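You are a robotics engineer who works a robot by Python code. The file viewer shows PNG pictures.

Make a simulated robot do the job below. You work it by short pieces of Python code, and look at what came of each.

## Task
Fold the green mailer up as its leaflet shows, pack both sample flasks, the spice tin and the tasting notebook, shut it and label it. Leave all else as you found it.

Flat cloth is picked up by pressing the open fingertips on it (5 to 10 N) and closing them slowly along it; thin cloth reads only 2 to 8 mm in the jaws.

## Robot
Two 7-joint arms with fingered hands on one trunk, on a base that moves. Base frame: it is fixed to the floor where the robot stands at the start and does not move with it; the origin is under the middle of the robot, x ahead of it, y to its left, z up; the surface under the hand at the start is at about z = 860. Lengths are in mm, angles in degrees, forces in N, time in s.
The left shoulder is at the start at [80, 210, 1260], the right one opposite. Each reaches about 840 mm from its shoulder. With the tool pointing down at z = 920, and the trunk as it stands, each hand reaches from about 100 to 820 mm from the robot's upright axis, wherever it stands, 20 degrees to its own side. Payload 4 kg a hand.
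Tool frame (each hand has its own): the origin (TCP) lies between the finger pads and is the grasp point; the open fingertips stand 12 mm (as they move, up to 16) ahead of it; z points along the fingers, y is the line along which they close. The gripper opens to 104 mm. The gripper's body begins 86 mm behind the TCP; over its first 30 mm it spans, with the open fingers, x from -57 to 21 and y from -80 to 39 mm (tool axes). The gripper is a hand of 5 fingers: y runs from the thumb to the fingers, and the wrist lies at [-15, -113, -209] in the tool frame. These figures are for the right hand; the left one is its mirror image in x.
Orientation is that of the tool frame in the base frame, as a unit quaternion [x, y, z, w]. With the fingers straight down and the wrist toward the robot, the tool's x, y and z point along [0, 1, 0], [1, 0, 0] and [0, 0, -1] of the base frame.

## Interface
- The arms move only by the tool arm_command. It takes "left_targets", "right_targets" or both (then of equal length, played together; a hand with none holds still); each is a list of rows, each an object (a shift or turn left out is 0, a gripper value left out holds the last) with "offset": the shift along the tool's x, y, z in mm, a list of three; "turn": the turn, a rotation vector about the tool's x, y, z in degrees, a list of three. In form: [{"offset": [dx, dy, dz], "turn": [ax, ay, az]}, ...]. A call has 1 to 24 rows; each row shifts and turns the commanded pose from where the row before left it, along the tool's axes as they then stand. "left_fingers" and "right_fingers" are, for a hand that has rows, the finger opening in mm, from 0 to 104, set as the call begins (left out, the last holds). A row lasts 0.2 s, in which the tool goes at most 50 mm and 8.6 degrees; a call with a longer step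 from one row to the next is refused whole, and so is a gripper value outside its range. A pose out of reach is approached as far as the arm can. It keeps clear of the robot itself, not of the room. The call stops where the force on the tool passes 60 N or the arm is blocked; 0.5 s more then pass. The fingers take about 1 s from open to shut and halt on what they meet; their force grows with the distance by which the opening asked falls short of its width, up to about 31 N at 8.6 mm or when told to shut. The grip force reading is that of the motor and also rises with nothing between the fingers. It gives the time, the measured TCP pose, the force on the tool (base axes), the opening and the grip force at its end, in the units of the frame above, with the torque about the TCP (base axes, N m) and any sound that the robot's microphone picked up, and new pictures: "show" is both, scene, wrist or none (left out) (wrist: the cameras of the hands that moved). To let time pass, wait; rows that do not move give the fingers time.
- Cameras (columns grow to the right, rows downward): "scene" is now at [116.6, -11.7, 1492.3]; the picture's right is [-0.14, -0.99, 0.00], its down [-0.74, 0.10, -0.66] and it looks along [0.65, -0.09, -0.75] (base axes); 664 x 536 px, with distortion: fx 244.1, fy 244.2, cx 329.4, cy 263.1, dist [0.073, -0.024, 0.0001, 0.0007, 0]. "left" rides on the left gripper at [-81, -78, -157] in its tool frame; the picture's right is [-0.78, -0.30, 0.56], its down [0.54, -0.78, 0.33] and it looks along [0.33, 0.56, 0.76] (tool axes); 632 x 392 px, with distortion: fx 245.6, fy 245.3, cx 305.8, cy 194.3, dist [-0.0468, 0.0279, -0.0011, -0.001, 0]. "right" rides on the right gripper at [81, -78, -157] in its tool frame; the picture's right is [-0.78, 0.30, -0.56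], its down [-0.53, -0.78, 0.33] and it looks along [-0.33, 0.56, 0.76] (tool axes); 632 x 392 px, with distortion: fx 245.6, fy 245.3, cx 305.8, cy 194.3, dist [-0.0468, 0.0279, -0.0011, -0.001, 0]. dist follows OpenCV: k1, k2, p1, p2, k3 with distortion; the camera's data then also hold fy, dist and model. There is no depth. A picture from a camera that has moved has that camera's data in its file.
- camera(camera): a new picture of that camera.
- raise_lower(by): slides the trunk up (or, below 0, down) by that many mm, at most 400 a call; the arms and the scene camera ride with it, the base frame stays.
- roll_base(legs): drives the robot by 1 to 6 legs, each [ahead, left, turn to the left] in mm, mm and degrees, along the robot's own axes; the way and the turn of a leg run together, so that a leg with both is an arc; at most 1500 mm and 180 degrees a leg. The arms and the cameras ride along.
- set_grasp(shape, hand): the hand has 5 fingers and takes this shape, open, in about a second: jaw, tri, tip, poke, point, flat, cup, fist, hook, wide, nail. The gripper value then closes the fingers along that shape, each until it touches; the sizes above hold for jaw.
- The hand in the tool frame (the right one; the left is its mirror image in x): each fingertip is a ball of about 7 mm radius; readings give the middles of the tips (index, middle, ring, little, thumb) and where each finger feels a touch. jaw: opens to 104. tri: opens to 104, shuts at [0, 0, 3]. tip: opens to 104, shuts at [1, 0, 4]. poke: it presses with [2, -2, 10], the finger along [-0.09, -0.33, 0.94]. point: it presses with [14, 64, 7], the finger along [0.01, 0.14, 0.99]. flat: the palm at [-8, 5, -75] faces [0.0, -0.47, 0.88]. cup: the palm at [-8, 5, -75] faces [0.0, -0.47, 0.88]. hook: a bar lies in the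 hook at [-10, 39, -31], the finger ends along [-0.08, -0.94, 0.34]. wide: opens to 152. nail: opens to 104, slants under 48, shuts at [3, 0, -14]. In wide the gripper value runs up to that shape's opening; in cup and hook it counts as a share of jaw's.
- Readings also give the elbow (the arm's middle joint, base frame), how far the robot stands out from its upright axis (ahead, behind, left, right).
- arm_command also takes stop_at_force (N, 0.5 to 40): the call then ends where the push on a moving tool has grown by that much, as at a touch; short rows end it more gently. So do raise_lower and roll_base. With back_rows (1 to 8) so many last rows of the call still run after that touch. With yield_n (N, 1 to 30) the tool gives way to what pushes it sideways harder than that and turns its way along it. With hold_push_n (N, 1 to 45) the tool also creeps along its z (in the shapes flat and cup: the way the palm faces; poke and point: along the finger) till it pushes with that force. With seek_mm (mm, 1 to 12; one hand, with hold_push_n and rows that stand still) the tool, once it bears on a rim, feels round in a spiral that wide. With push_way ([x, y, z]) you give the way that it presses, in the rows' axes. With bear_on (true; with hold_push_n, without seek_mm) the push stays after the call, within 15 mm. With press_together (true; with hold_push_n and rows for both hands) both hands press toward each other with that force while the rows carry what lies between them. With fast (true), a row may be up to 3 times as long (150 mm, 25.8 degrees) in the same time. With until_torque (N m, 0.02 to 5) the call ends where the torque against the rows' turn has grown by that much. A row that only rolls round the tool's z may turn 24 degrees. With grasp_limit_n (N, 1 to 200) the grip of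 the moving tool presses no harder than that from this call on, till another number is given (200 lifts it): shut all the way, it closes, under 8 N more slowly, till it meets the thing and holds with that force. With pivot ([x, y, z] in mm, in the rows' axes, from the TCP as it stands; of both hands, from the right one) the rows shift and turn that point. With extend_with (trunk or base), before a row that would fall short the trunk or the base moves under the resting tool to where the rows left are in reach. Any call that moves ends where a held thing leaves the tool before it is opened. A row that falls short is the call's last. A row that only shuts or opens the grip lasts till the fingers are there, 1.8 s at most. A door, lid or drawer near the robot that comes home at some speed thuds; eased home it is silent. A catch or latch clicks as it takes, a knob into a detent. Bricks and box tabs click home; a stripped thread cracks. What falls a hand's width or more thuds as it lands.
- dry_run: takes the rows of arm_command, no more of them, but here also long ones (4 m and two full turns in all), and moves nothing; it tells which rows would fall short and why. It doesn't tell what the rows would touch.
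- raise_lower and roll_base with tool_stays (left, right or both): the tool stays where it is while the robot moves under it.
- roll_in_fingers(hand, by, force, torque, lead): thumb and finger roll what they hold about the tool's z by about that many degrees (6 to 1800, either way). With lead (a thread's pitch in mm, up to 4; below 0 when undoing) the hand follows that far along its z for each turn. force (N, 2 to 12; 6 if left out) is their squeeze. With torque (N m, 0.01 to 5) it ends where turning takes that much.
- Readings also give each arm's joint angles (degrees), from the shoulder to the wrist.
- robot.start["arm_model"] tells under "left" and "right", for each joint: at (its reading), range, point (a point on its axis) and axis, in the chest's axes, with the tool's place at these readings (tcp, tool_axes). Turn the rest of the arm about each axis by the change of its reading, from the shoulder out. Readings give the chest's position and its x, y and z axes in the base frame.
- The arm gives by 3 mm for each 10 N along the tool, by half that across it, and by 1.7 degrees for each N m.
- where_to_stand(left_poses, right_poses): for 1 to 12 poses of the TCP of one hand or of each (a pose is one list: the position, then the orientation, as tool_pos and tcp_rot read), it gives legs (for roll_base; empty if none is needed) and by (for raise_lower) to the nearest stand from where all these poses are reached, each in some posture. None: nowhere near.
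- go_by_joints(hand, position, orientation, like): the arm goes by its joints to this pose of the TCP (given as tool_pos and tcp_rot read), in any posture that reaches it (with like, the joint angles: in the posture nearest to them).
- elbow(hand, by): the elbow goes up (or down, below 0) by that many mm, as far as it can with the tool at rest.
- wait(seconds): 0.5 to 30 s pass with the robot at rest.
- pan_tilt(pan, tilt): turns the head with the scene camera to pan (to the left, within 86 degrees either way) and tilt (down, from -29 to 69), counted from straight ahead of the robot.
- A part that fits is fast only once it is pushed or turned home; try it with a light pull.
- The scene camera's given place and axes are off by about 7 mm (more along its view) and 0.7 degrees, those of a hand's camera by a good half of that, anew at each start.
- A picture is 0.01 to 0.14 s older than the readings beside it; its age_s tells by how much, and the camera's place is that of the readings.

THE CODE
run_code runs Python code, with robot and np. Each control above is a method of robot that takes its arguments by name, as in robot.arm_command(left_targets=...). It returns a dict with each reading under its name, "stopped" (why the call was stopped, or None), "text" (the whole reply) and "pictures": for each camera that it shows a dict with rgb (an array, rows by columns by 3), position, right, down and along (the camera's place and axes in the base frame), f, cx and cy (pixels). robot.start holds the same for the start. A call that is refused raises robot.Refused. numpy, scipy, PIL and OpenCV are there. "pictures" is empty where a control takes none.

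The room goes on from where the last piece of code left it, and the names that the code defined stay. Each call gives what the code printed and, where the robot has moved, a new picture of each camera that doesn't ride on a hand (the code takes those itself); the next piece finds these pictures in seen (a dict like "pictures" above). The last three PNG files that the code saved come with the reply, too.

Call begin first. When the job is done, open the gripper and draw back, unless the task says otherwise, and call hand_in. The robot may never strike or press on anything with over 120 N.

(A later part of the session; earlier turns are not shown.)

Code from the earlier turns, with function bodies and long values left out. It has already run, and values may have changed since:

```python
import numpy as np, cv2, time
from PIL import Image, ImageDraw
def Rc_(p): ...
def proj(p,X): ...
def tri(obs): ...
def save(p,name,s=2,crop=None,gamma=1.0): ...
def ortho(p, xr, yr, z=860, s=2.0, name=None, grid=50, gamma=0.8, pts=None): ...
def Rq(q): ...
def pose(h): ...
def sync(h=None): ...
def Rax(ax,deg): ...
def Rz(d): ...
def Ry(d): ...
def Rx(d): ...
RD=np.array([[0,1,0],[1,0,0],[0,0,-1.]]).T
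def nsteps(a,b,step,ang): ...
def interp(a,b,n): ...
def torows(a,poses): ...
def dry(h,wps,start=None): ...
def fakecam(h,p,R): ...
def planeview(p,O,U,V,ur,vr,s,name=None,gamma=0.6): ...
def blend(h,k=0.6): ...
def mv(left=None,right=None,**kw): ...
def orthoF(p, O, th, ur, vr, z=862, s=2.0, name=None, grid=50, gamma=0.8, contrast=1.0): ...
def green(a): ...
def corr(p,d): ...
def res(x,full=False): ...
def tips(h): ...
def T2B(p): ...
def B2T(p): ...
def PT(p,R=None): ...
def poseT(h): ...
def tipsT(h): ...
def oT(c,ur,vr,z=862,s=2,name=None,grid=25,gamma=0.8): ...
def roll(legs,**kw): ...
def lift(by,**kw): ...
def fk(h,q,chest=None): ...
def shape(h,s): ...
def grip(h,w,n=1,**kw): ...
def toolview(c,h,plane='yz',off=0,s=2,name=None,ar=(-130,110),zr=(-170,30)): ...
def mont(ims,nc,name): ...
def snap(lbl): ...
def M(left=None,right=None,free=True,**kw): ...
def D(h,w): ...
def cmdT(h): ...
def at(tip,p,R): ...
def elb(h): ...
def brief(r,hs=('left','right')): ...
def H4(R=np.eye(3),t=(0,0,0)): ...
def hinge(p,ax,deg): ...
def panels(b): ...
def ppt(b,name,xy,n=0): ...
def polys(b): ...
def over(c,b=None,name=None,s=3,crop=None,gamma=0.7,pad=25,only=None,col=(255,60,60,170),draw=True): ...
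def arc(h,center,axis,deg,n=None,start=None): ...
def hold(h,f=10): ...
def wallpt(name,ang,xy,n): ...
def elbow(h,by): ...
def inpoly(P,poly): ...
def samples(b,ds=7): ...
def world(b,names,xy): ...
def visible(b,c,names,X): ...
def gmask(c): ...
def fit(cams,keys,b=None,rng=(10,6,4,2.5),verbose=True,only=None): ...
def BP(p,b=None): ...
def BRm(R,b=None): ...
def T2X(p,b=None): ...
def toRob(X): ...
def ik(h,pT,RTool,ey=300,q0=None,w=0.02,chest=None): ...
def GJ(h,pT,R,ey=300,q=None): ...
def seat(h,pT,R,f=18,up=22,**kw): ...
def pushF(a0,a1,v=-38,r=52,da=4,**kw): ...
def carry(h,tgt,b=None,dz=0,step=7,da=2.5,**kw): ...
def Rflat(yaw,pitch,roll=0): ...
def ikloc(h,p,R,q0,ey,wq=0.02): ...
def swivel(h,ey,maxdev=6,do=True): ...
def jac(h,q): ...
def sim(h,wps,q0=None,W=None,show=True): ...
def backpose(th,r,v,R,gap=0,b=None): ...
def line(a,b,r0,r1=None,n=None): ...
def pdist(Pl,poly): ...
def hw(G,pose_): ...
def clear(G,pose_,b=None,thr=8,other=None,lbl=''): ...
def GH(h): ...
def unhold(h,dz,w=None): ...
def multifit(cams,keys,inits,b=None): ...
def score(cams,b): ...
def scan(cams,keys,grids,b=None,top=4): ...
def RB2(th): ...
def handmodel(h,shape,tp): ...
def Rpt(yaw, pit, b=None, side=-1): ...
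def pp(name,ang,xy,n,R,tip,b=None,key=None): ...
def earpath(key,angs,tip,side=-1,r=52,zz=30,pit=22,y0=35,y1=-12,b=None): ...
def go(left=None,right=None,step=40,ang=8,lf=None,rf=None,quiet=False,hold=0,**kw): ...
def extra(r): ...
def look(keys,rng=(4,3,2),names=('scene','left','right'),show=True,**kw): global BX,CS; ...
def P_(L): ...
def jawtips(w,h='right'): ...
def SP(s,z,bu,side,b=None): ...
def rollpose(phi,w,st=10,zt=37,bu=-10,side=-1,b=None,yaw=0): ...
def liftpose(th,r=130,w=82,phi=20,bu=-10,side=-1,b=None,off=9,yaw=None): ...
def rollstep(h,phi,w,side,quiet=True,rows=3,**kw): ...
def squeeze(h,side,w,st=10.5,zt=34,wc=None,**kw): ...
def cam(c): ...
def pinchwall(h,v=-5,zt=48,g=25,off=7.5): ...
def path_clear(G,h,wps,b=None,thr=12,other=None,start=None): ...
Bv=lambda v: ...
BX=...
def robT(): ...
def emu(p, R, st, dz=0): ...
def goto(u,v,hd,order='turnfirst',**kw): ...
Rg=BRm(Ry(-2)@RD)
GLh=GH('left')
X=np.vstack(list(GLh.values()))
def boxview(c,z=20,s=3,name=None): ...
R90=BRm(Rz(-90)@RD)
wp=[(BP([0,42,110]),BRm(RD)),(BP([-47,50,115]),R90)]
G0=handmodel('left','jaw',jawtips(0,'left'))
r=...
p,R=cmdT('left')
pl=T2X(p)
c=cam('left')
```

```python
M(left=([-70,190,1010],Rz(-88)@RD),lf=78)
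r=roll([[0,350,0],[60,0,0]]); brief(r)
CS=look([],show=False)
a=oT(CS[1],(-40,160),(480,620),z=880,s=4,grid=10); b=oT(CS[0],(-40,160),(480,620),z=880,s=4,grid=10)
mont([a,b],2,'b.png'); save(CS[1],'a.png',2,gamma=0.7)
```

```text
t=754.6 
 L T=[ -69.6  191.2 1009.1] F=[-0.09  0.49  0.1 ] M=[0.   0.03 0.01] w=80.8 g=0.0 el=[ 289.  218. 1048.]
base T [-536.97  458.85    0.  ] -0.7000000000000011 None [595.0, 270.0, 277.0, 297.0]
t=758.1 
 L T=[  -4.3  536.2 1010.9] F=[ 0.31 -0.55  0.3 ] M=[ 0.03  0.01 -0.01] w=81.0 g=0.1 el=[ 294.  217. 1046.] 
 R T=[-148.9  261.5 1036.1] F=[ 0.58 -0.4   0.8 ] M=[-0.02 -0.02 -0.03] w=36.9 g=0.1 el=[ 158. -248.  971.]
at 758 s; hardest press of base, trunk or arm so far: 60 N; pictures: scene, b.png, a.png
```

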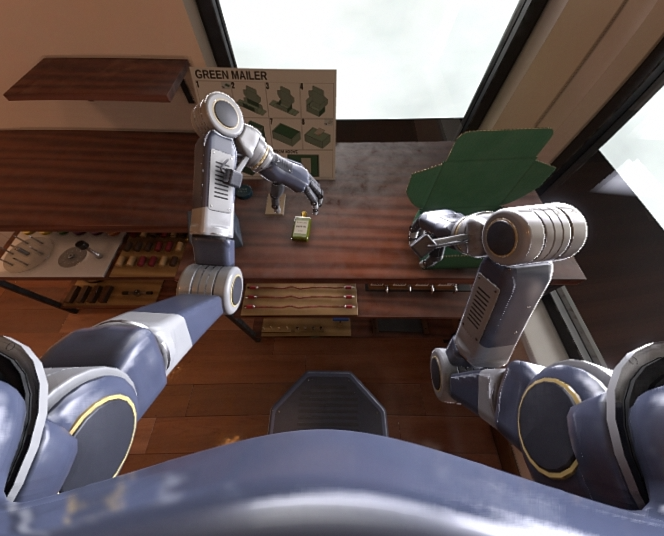

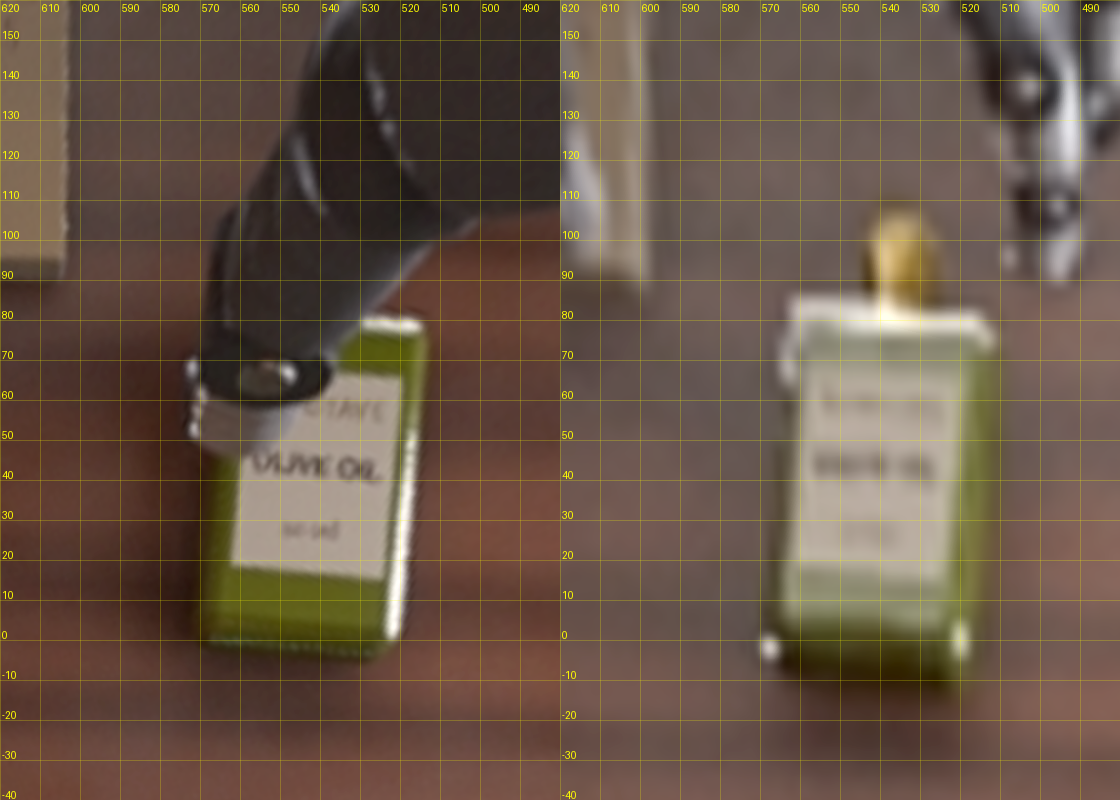

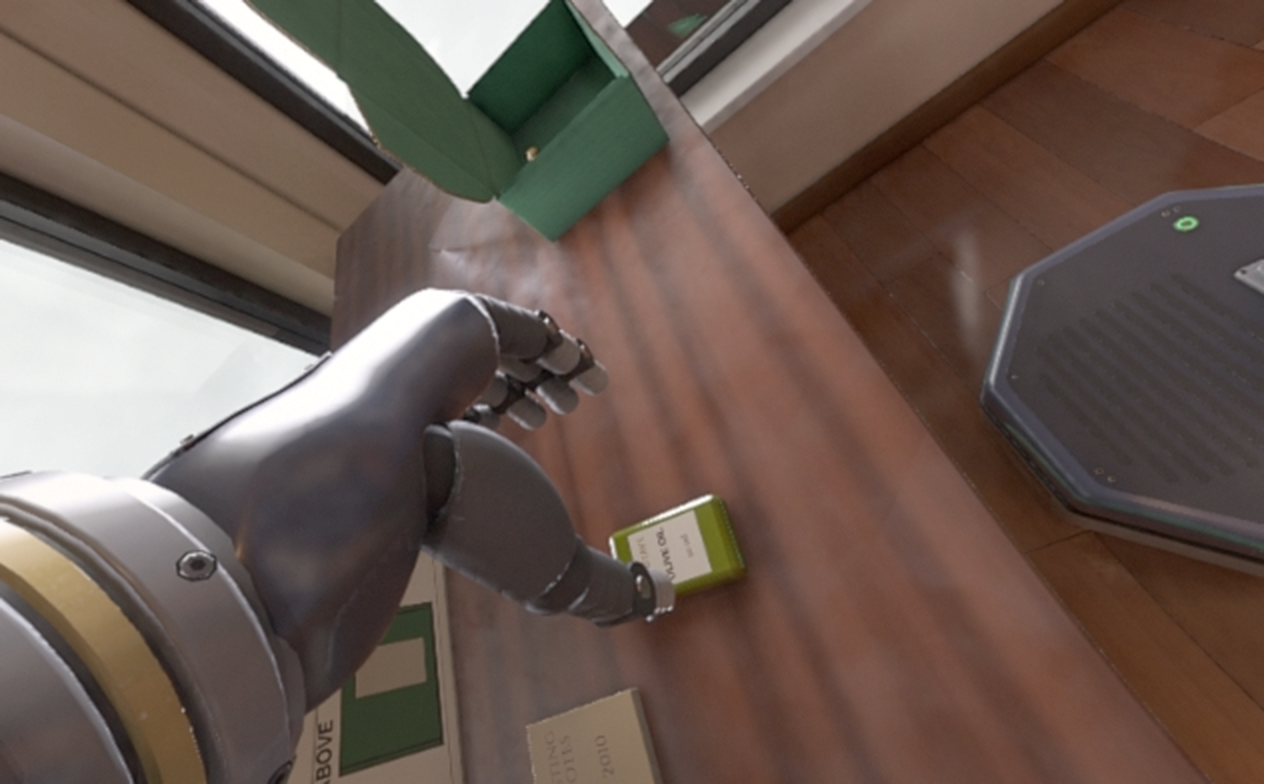

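```python
Rg=Rz(-95.3)@Ry(-1)@RD
wp=[([40,541,925],Rg),([40,541,875],Rg)]
sim('left',wp)
M(left=wp[0],lf=76)
M(left=([40,541,886],Rg),step=15,stop_at_force=5)
r=M(left=([40,541,868],Rg),step=2,stop_at_force=2.5)
print(tipsT('left').round())
sync('left'); p,R=cmdT('left'); M(left=(p+[0,0,1.5],R),free=False,quiet=True)
r=grip('left',0,n=6,grasp_limit_n=15); brief(r,['left']); print(tipsT('left').round())
p,R=cmdT('left'); r=M(left=(p+[0,0,30],R),step=6,free=False,hold=2)
c=cam('left'); save(c,'a.png',2,gamma=0.7)
```

```text
sim [  2.  54.  -8.  46.  45. -98. -85.] el [ 308.  223. 1064.] err 0.0
  sim [  2.  52.  -8.  40.  44. -92. -91.] el [ 301.  222. 1056.] err 0.0
t=759.3 
 L T=[ 39.3 542.3 926.2] F=[-0.06 -0.21  0.  ] M=[ 0.02 -0.04 -0.04] w=78.9 g=0.1 el=[ 306.  225. 1060.]
t=761.4 
 L T=[ 41.4 539.9 886.6] F=[ 0.33 -0.14  0.2 ] M=[ 0.04  0.02 -0.01] w=78.9 g=0.0 el=[ 302.  226. 1055.]
t=763.7 STOP:stopped in row 9 (left hand): the force on the tool changed by as much as was asked; the commanded pose now li 
 L T=[ 39.7 540.4 871.5] F=[0.18 0.64 0.7 ] M=[-0.05 -0.01  0.02] w=74.4 g=0.2 el=[ 297.  223. 1055.]
[[ 29. 496. 869.]
 [ 47. 495. 869.]
 [ 63. 493. 871.]
 [ 78. 490. 886.]
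 [ 44. 586. 868.]]
  >> left_touch: [[-7.9, 24.5, 3.9], [10.9, 23.1, 4.5], [26.8, 22.1, -0.6], -, [-0.6, -27.4, 3.2]]
t=766.4 
 L T=[ 39.9 541.5 873.2] F=[ 0.11 -0.01  0.2 ] M=[-0.01  0.03  0.03] w=43.7 g=15.0 el=[ 302.  222. 1052.]
[[ 31. 513. 870.]
 [ 49. 512. 870.]
 [ 64. 511. 873.]
 [ 81. 513. 886.]
 [ 42. 574. 869.]]
  >> left_touch: [[-7.0, 25.5, 3.8], [11.2, 22.9, 4.0], [27.1, 23.0, -0.1], -, [-1.4, -27.3, 2.8]]
t=767.9 
 L T=[ 40.  540.4 902.9] F=[-0.01 -0.16 -0.9 ] M=[0.03 0.01 0.  ] w=43.8 g=14.7 el=[ 303.  220. 1057.]
at 768 s; hardest press of base, trunk or arm so far: 60 N; pictures: scene, a.png
```

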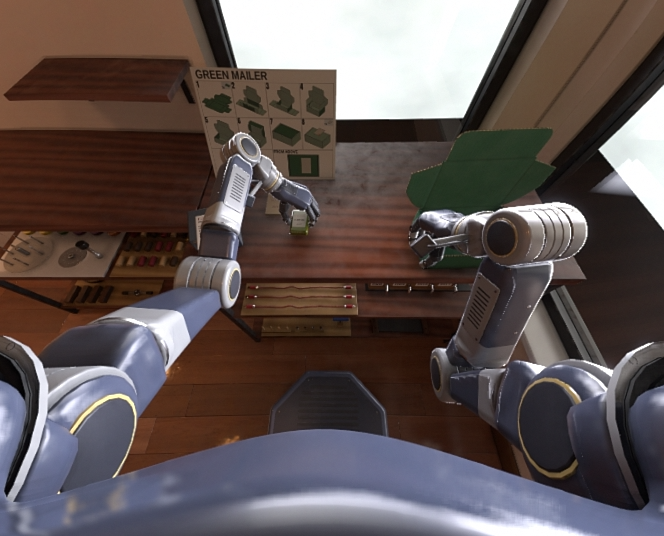

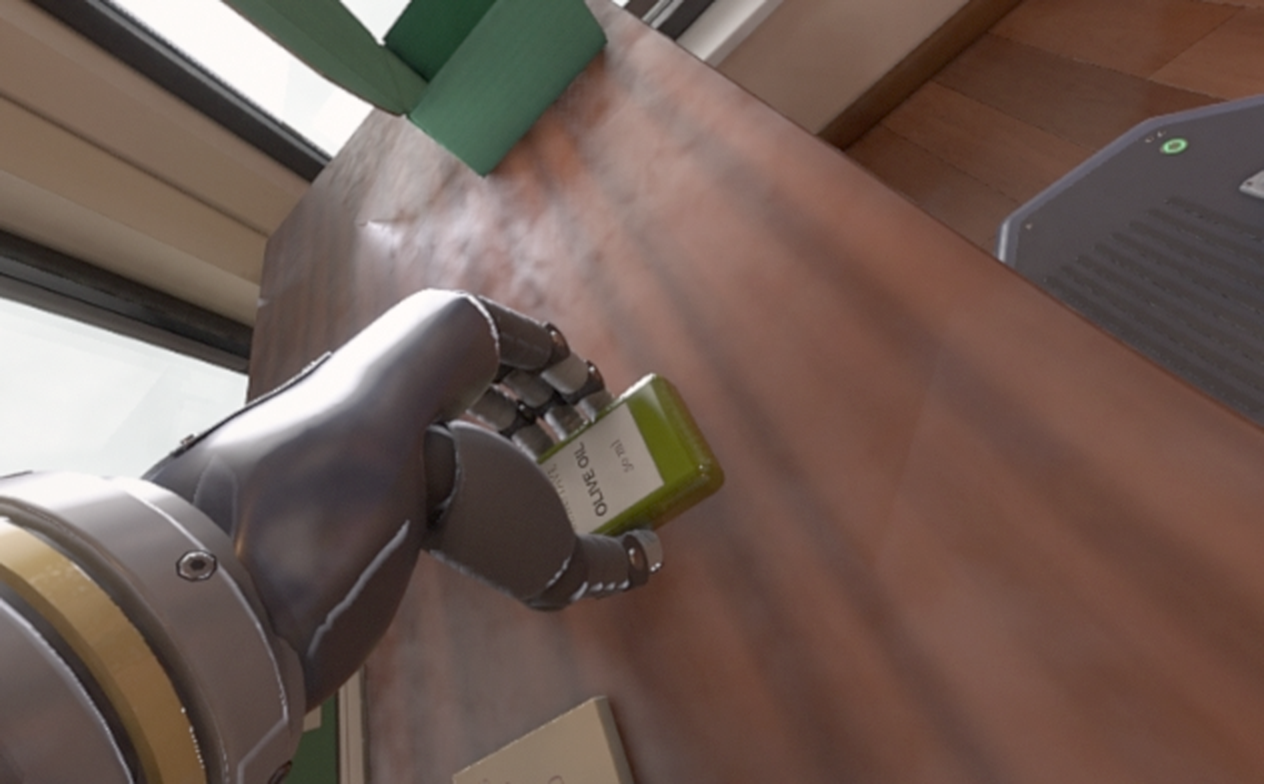

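```python
M(left=[([30,541,990],Rg),([-20,560,1010],Rz(-88)@Ry(-1)@RD)],step=20)
r=roll([[-60,0,0],[0,-375,0]]); brief(r)
CS=look(['u','v','yaw','lid'])
Rg=BRm(Rz(-90)@Ry(-1)@RD)
wp=[(BP([-12,-40,135]),Rg),(BP([-12,-43,16]),Rg)]
sim('left',wp); path_clear(GH('left'),'left',wp,thr=8)
```

```text
>> left_touch: [[-7.3, 25.4, 4.5], [9.9, 23.2, 4.3], [27.4, 22.6, 0.6], -, [-0.8, -27.3, 3.1]]
t=770.1 
 L T=[ -19.8  563.1 1009.8] F=[-0.29  0.45 -0.4 ] M=[ 0.01  0.01 -0.02] w=44.2 g=15.0 el=[ 283.  238. 1038.]
  >> left_touch: [[-7.0, 24.9, 3.8], [9.8, 25.0, 4.3], [26.8, 22.3, 0.0], -, [-1.1, -28.2, 2.7]]
base T [-603.44   88.3     0.  ] -0.8000000000000007 None [581.0, 270.0, 285.0, 297.0]
t=773.5 
 L T=[ -84.8  191.3 1009.5] F=[-0.9   0.44 -0.8 ] M=[ 0.01  0.01 -0.02] w=44.2 g=15.5 el=[ 285.  240. 1039.] 
 R T=[-213.6 -107.2 1032.3] F=[-0.76  0.26 -0.1 ] M=[-0.01 -0.   -0.01] w=36.9 g=0.0 el=[ 161. -246.  972.]
fit {'u': -13.8, 'v': 73.9, 'yaw': 2.3, 'lid': -0.2} med 0.43 n 1147
  sim [-11.  60. -11.  49.  45. -91. -61.] el [ 326.  168. 1091.] err 0.0
  sim [-12.  54. -11.  37.  45. -77. -73.] el [ 305.  167. 1064.] err 0.0
1 3 middle-sR:5 middle-pR:-1 middle-iR:-1 ring-pR:6 ring-iR:6
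1 4 index-base:3 index-iR:8 index-table:5 middle-base:3 middle-eFR:2 middle-eBR:4 middle-sR:4 middle-iR:-2 middle-table:5 ring-base:6 ring-iR:5 thumb-base:2 thumb-table:4
at 774 s; hardest press of base, trunk or arm so far: 60 N; pictures: scene, a.png, b.png, c.png
```

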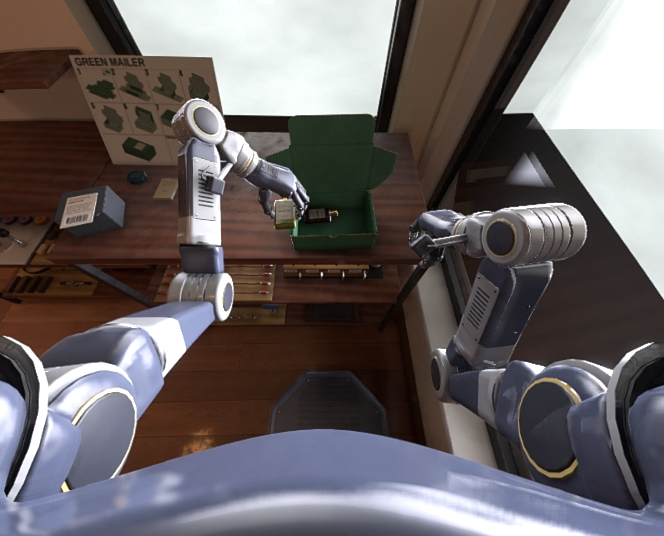

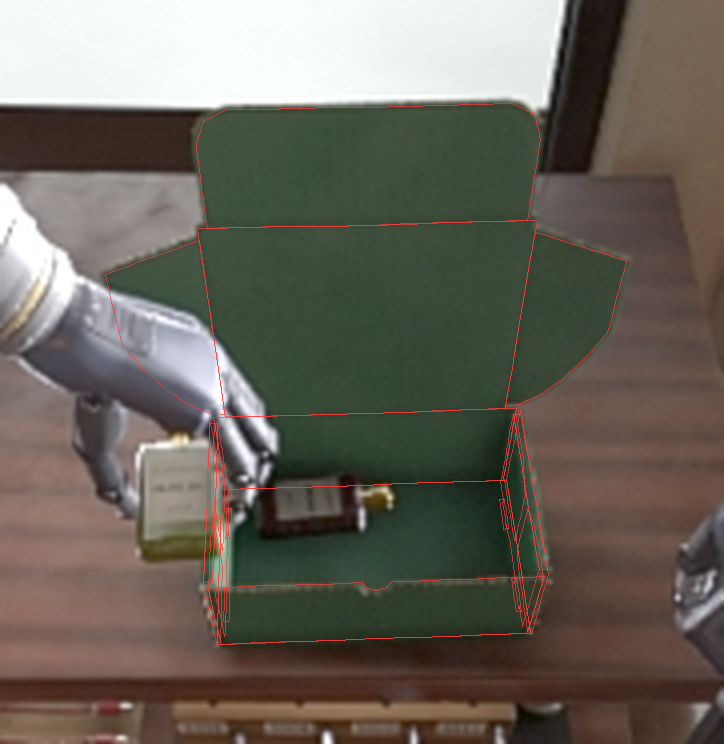

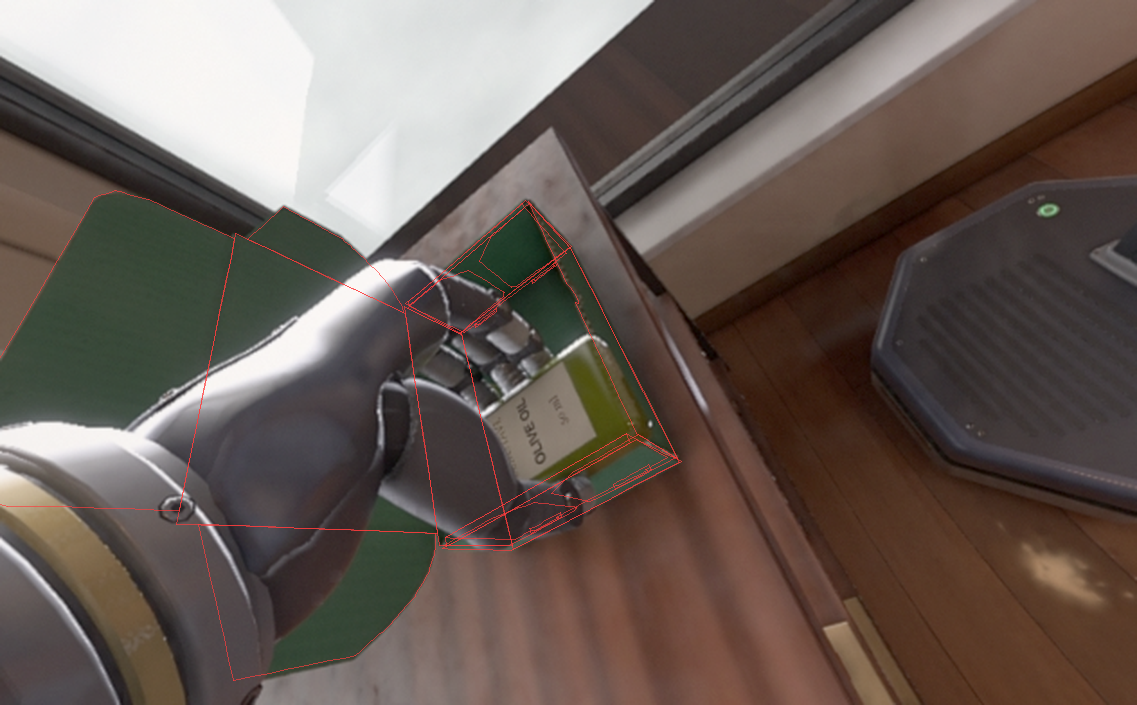

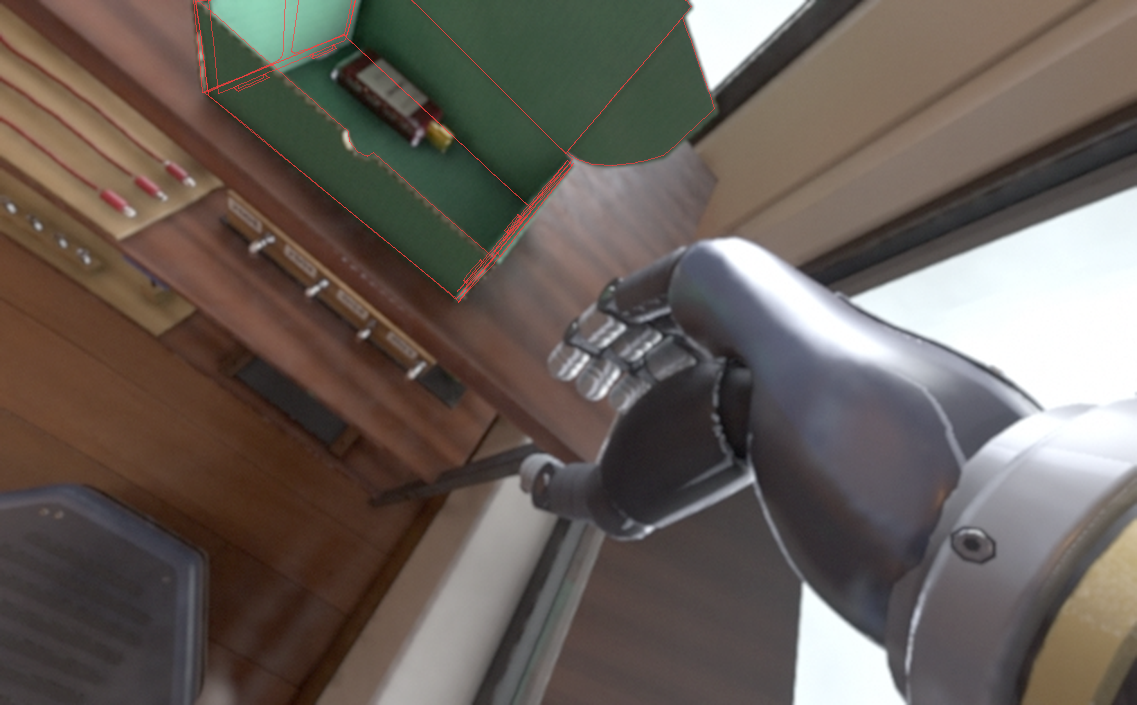

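```python
M(left=(BP([-12,-43,125]),Rg),step=20)
r=M(left=(BP([-12,-43,28]),Rg),step=12,stop_at_force=3)
if not r['stopped']:
    r=M(left=(BP([-12,-43,10]),Rg),step=2,stop_at_force=2)
print(T2X(poseT('left')[0]))
if r['stopped'] and T2X(poseT('left')[0])[2]<19:
    grip('left',58,n=4)
    p,R=cmdT('left'); M(left=[(p+[0,1,30],R),(BP([-25,-30,125]),Rg)],step=12)
c=cam('left'); save(c,'a.png',2,gamma=0.7); boxview(cam('scene'),21,3,'b.png')
```

```text
>> left_touch: [[-6.5, 24.1, 3.7], [9.5, 23.9, 2.8], [26.9, 23.0, -0.2], -, [-1.1, -27.9, 2.6]]
t=775.8 
 L T=[-22.7  29.3 985.5] F=[-0.14  0.18 -0.7 ] M=[0.01 0.   0.01] w=44.2 g=15.0 el=[ 324.  167. 1084.]
  >> left_touch: [[-5.9, 24.4, 3.8], [11.0, 23.4, 3.4], [26.9, 21.9, 0.4], -, [0.1, -28.7, 3.1]]
t=780.0 
 L T=[-24.5  30.8 887.7] F=[-0.21  0.06 -0.9 ] M=[-0.02  0.04 -0.01] w=44.2 g=15.0 el=[ 302.  171. 1063.]
  >> left_touch: [[-6.5, 24.0, 3.6], [11.1, 23.0, 2.7], [28.0, 22.3, 0.4], -, [0.8, -27.9, 1.9]]
t=782.2 STOP:stopped in row 8 (left hand): the force on the tool changed by as much as was asked; the commanded pose now li 
 L T=[-23.1  31.8 876.4] F=[-0.04 -0.31  0.  ] M=[-0.01 -0.01 -0.02] w=43.8 g=14.5 el=[ 302.  168. 1057.]
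[-11.02 -41.71  16.4 ]
t=786.1 
 L T=[-39.1  42.5 985.4] F=[-0.93 -0.48 -0.4 ] M=[-0.01 -0.01  0.01] w=57.4 g=0.1 el=[ 309.  174. 1073.]
at 786 s; hardest press of base, trunk or arm so far: 60 N; pictures: scene, a.png, b.png
```

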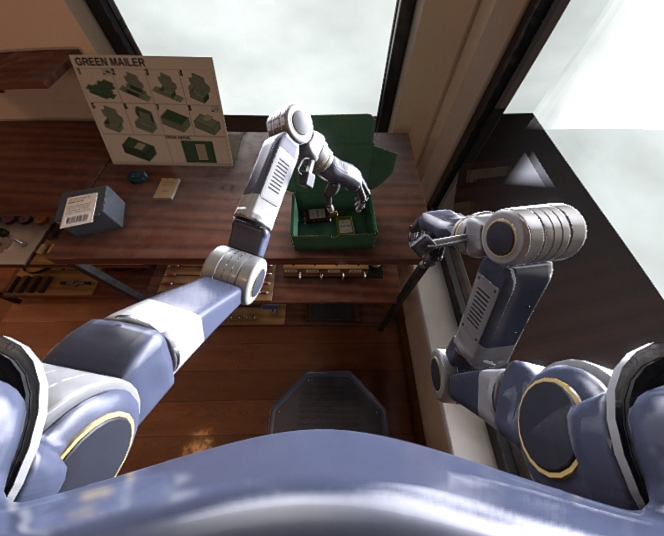

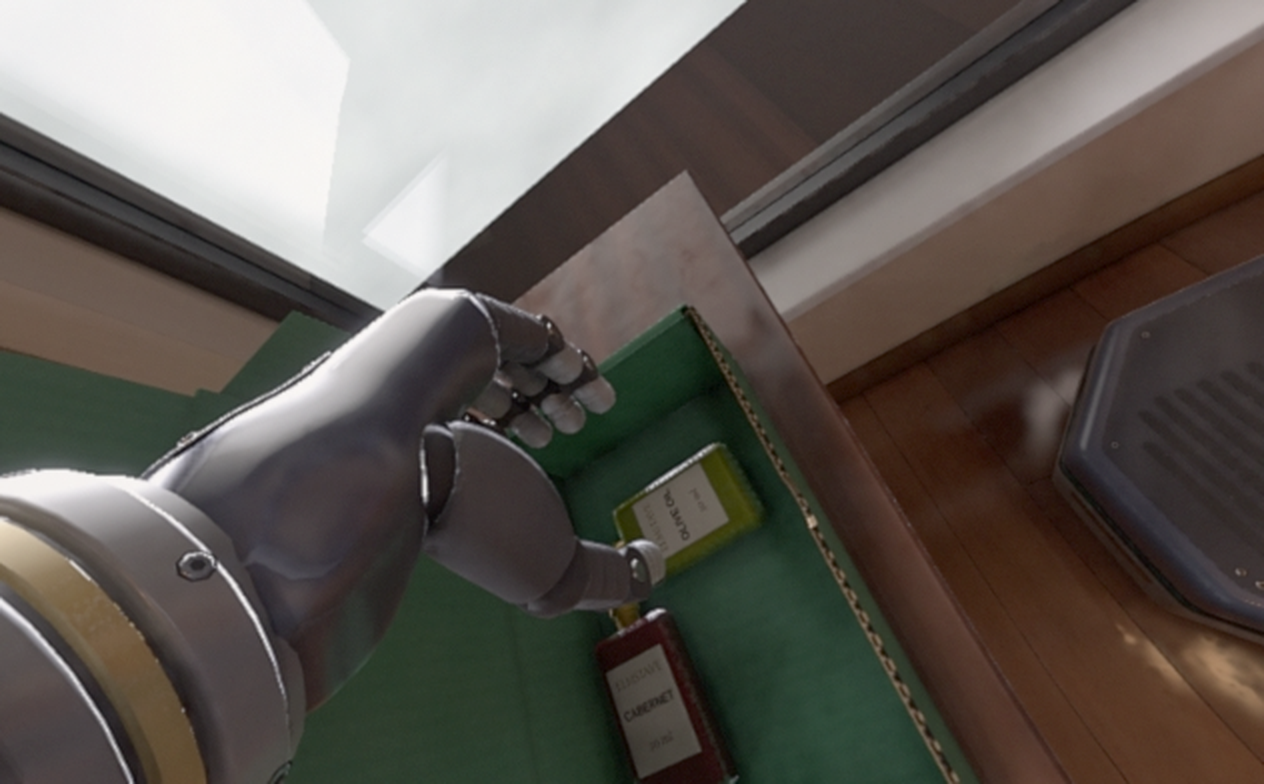

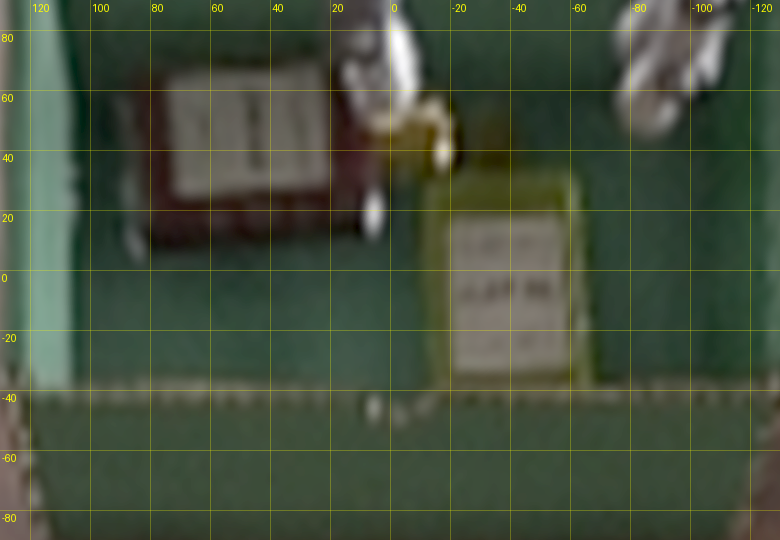

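```python
wp=[([-70,130,1020],Rz(-70)@RD),([-140,230,1050],Rz(0)@RD)]
sim('left',wp); M(left=wp,lf=84)
r=roll([[0,510,0],[70,0,0]]); brief(r)
CS=look([],show=False); save(CS[1],'a.png',2,gamma=0.7); save(CS[0],'b.png',4,crop=(130,40,430,290),gamma=0.7); save(CS[2],'c.png',2,gamma=0.7)
```

```text
sim [  -2.   46.   -8.   81.   39. -102.  -44.] el [ 282.  209. 1035.] err 0.0
  sim [  -3.   31.   -8.  119.   -3. -113.   10.] el [219. 206. 991.] err 0.0
t=789.0 
 L T=[-139.4  230.7 1048.5] F=[-0.61 -0.52  0.3 ] M=[-0.01 -0.   -0.01] w=83.0 g=0.1 el=[216. 208. 990.]
base T [-524.88  597.04    0.  ] -0.9000000000000004 None [536.0, 270.0, 278.0, 296.0]
t=793.2 
 L T=[ -62.4  734.2 1048.4] F=[ 0.56 -0.81  0.5 ] M=[-0.02  0.03 -0.02] w=83.0 g=0.0 el=[217. 207. 989.] 
 R T=[-139.5  395.9 1033.6] F=[-0.26 -0.76 -0.3 ] M=[ 0.02  0.01 -0.02] w=36.9 g=0.1 el=[ 159. -248.  969.]
at 793 s; hardest press of base, trunk or arm so far: 60 N; pictures: scene, a.png, b.png, c.png
```

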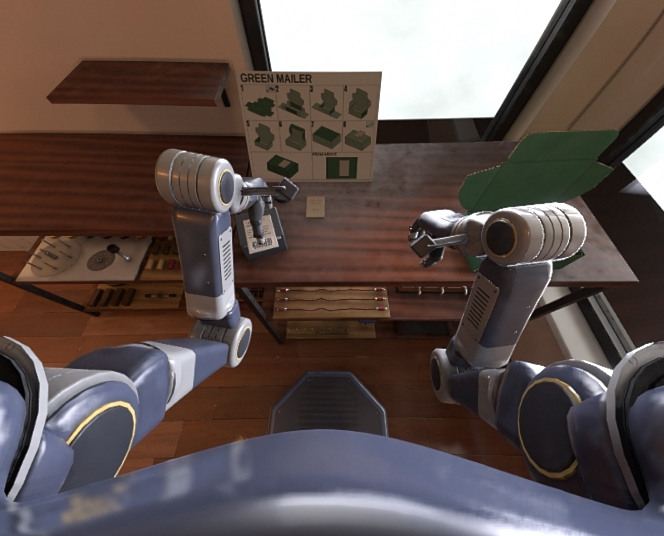

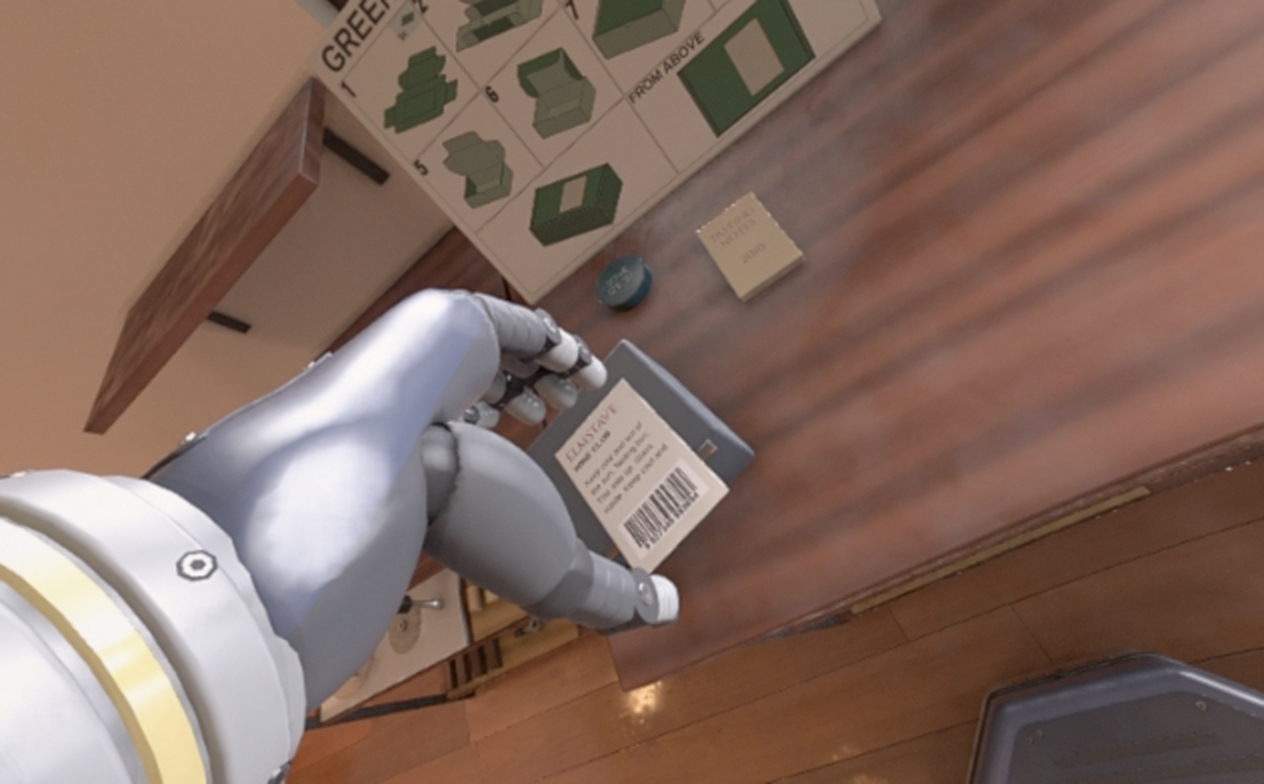

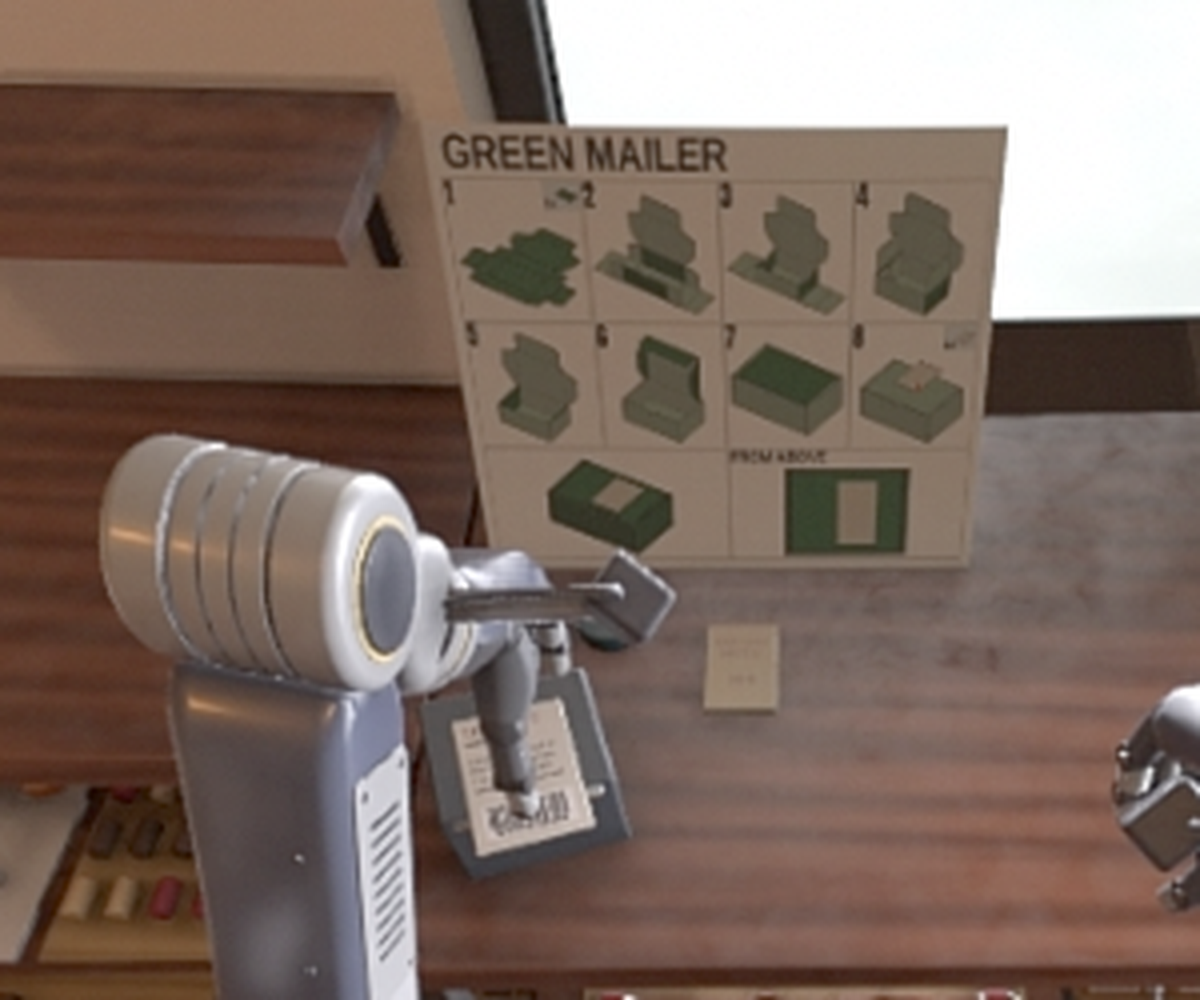

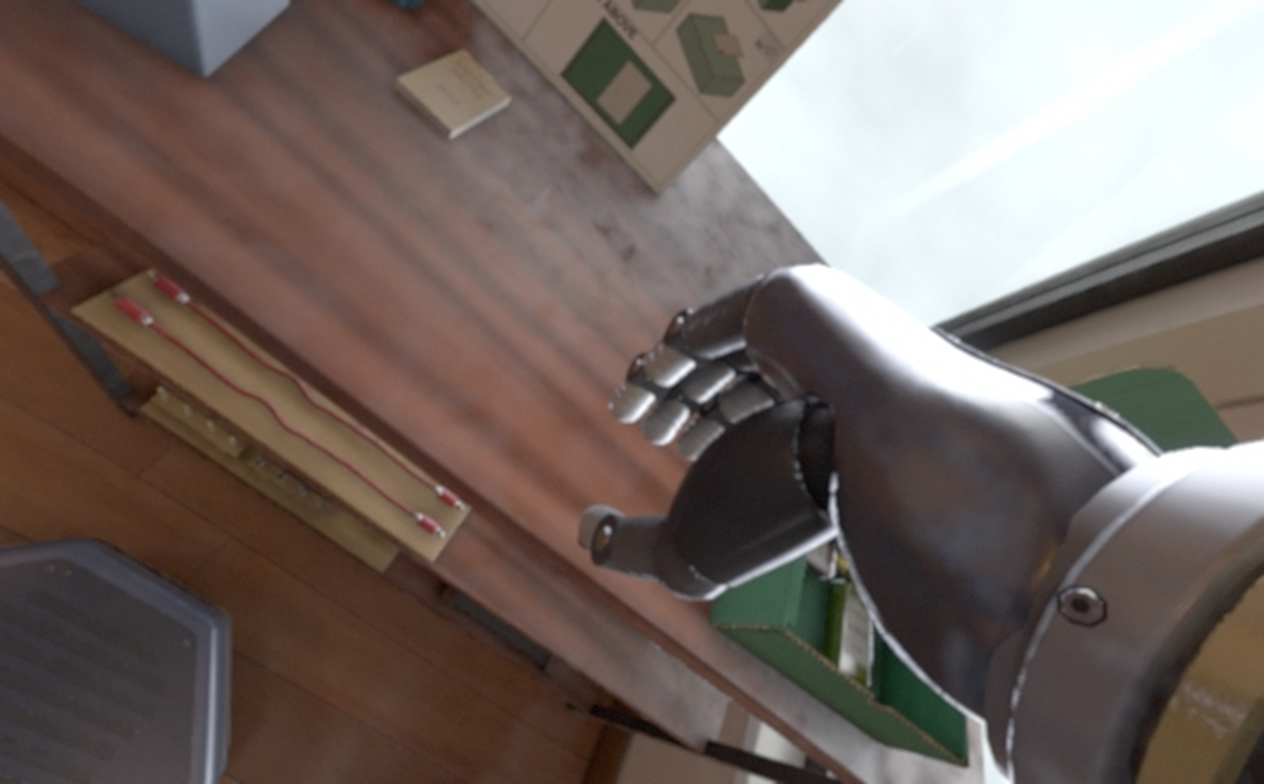

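```python
V=[CS[1],CS[0]]
M(left=([-70,640,1020],Rz(15)@RD)); V.append(cam('left')); V.append(cam('scene'))
M(left=([90,690,1030],Rz(0)@RD)); V.append(cam('left'))
save(V[2],'a.png',2,gamma=0.7); save(V[4],'b.png',2,gamma=0.7); save(V[3],'c.png',6,crop=(210,150,370,280),gamma=0.7)
```

```text
t=794.4 
 L T=[ -69.3  639.  1019.7] F=[-0.42  0.63 -0.1 ] M=[0.02 0.01 0.  ] w=83.0 g=0.0 el=[213. 164. 991.]
t=796.0 
 L T=[  89.2  692.3 1030.9] F=[-0.22 -0.45 -0.2 ] M=[-0.01 -0.   -0.01] w=83.0 g=0.0 el=[ 284.  187. 1042.]
at 796 s; hardest press of base, trunk or arm so far: 60 N; pictures: scene, a.png, b.png, c.png
```

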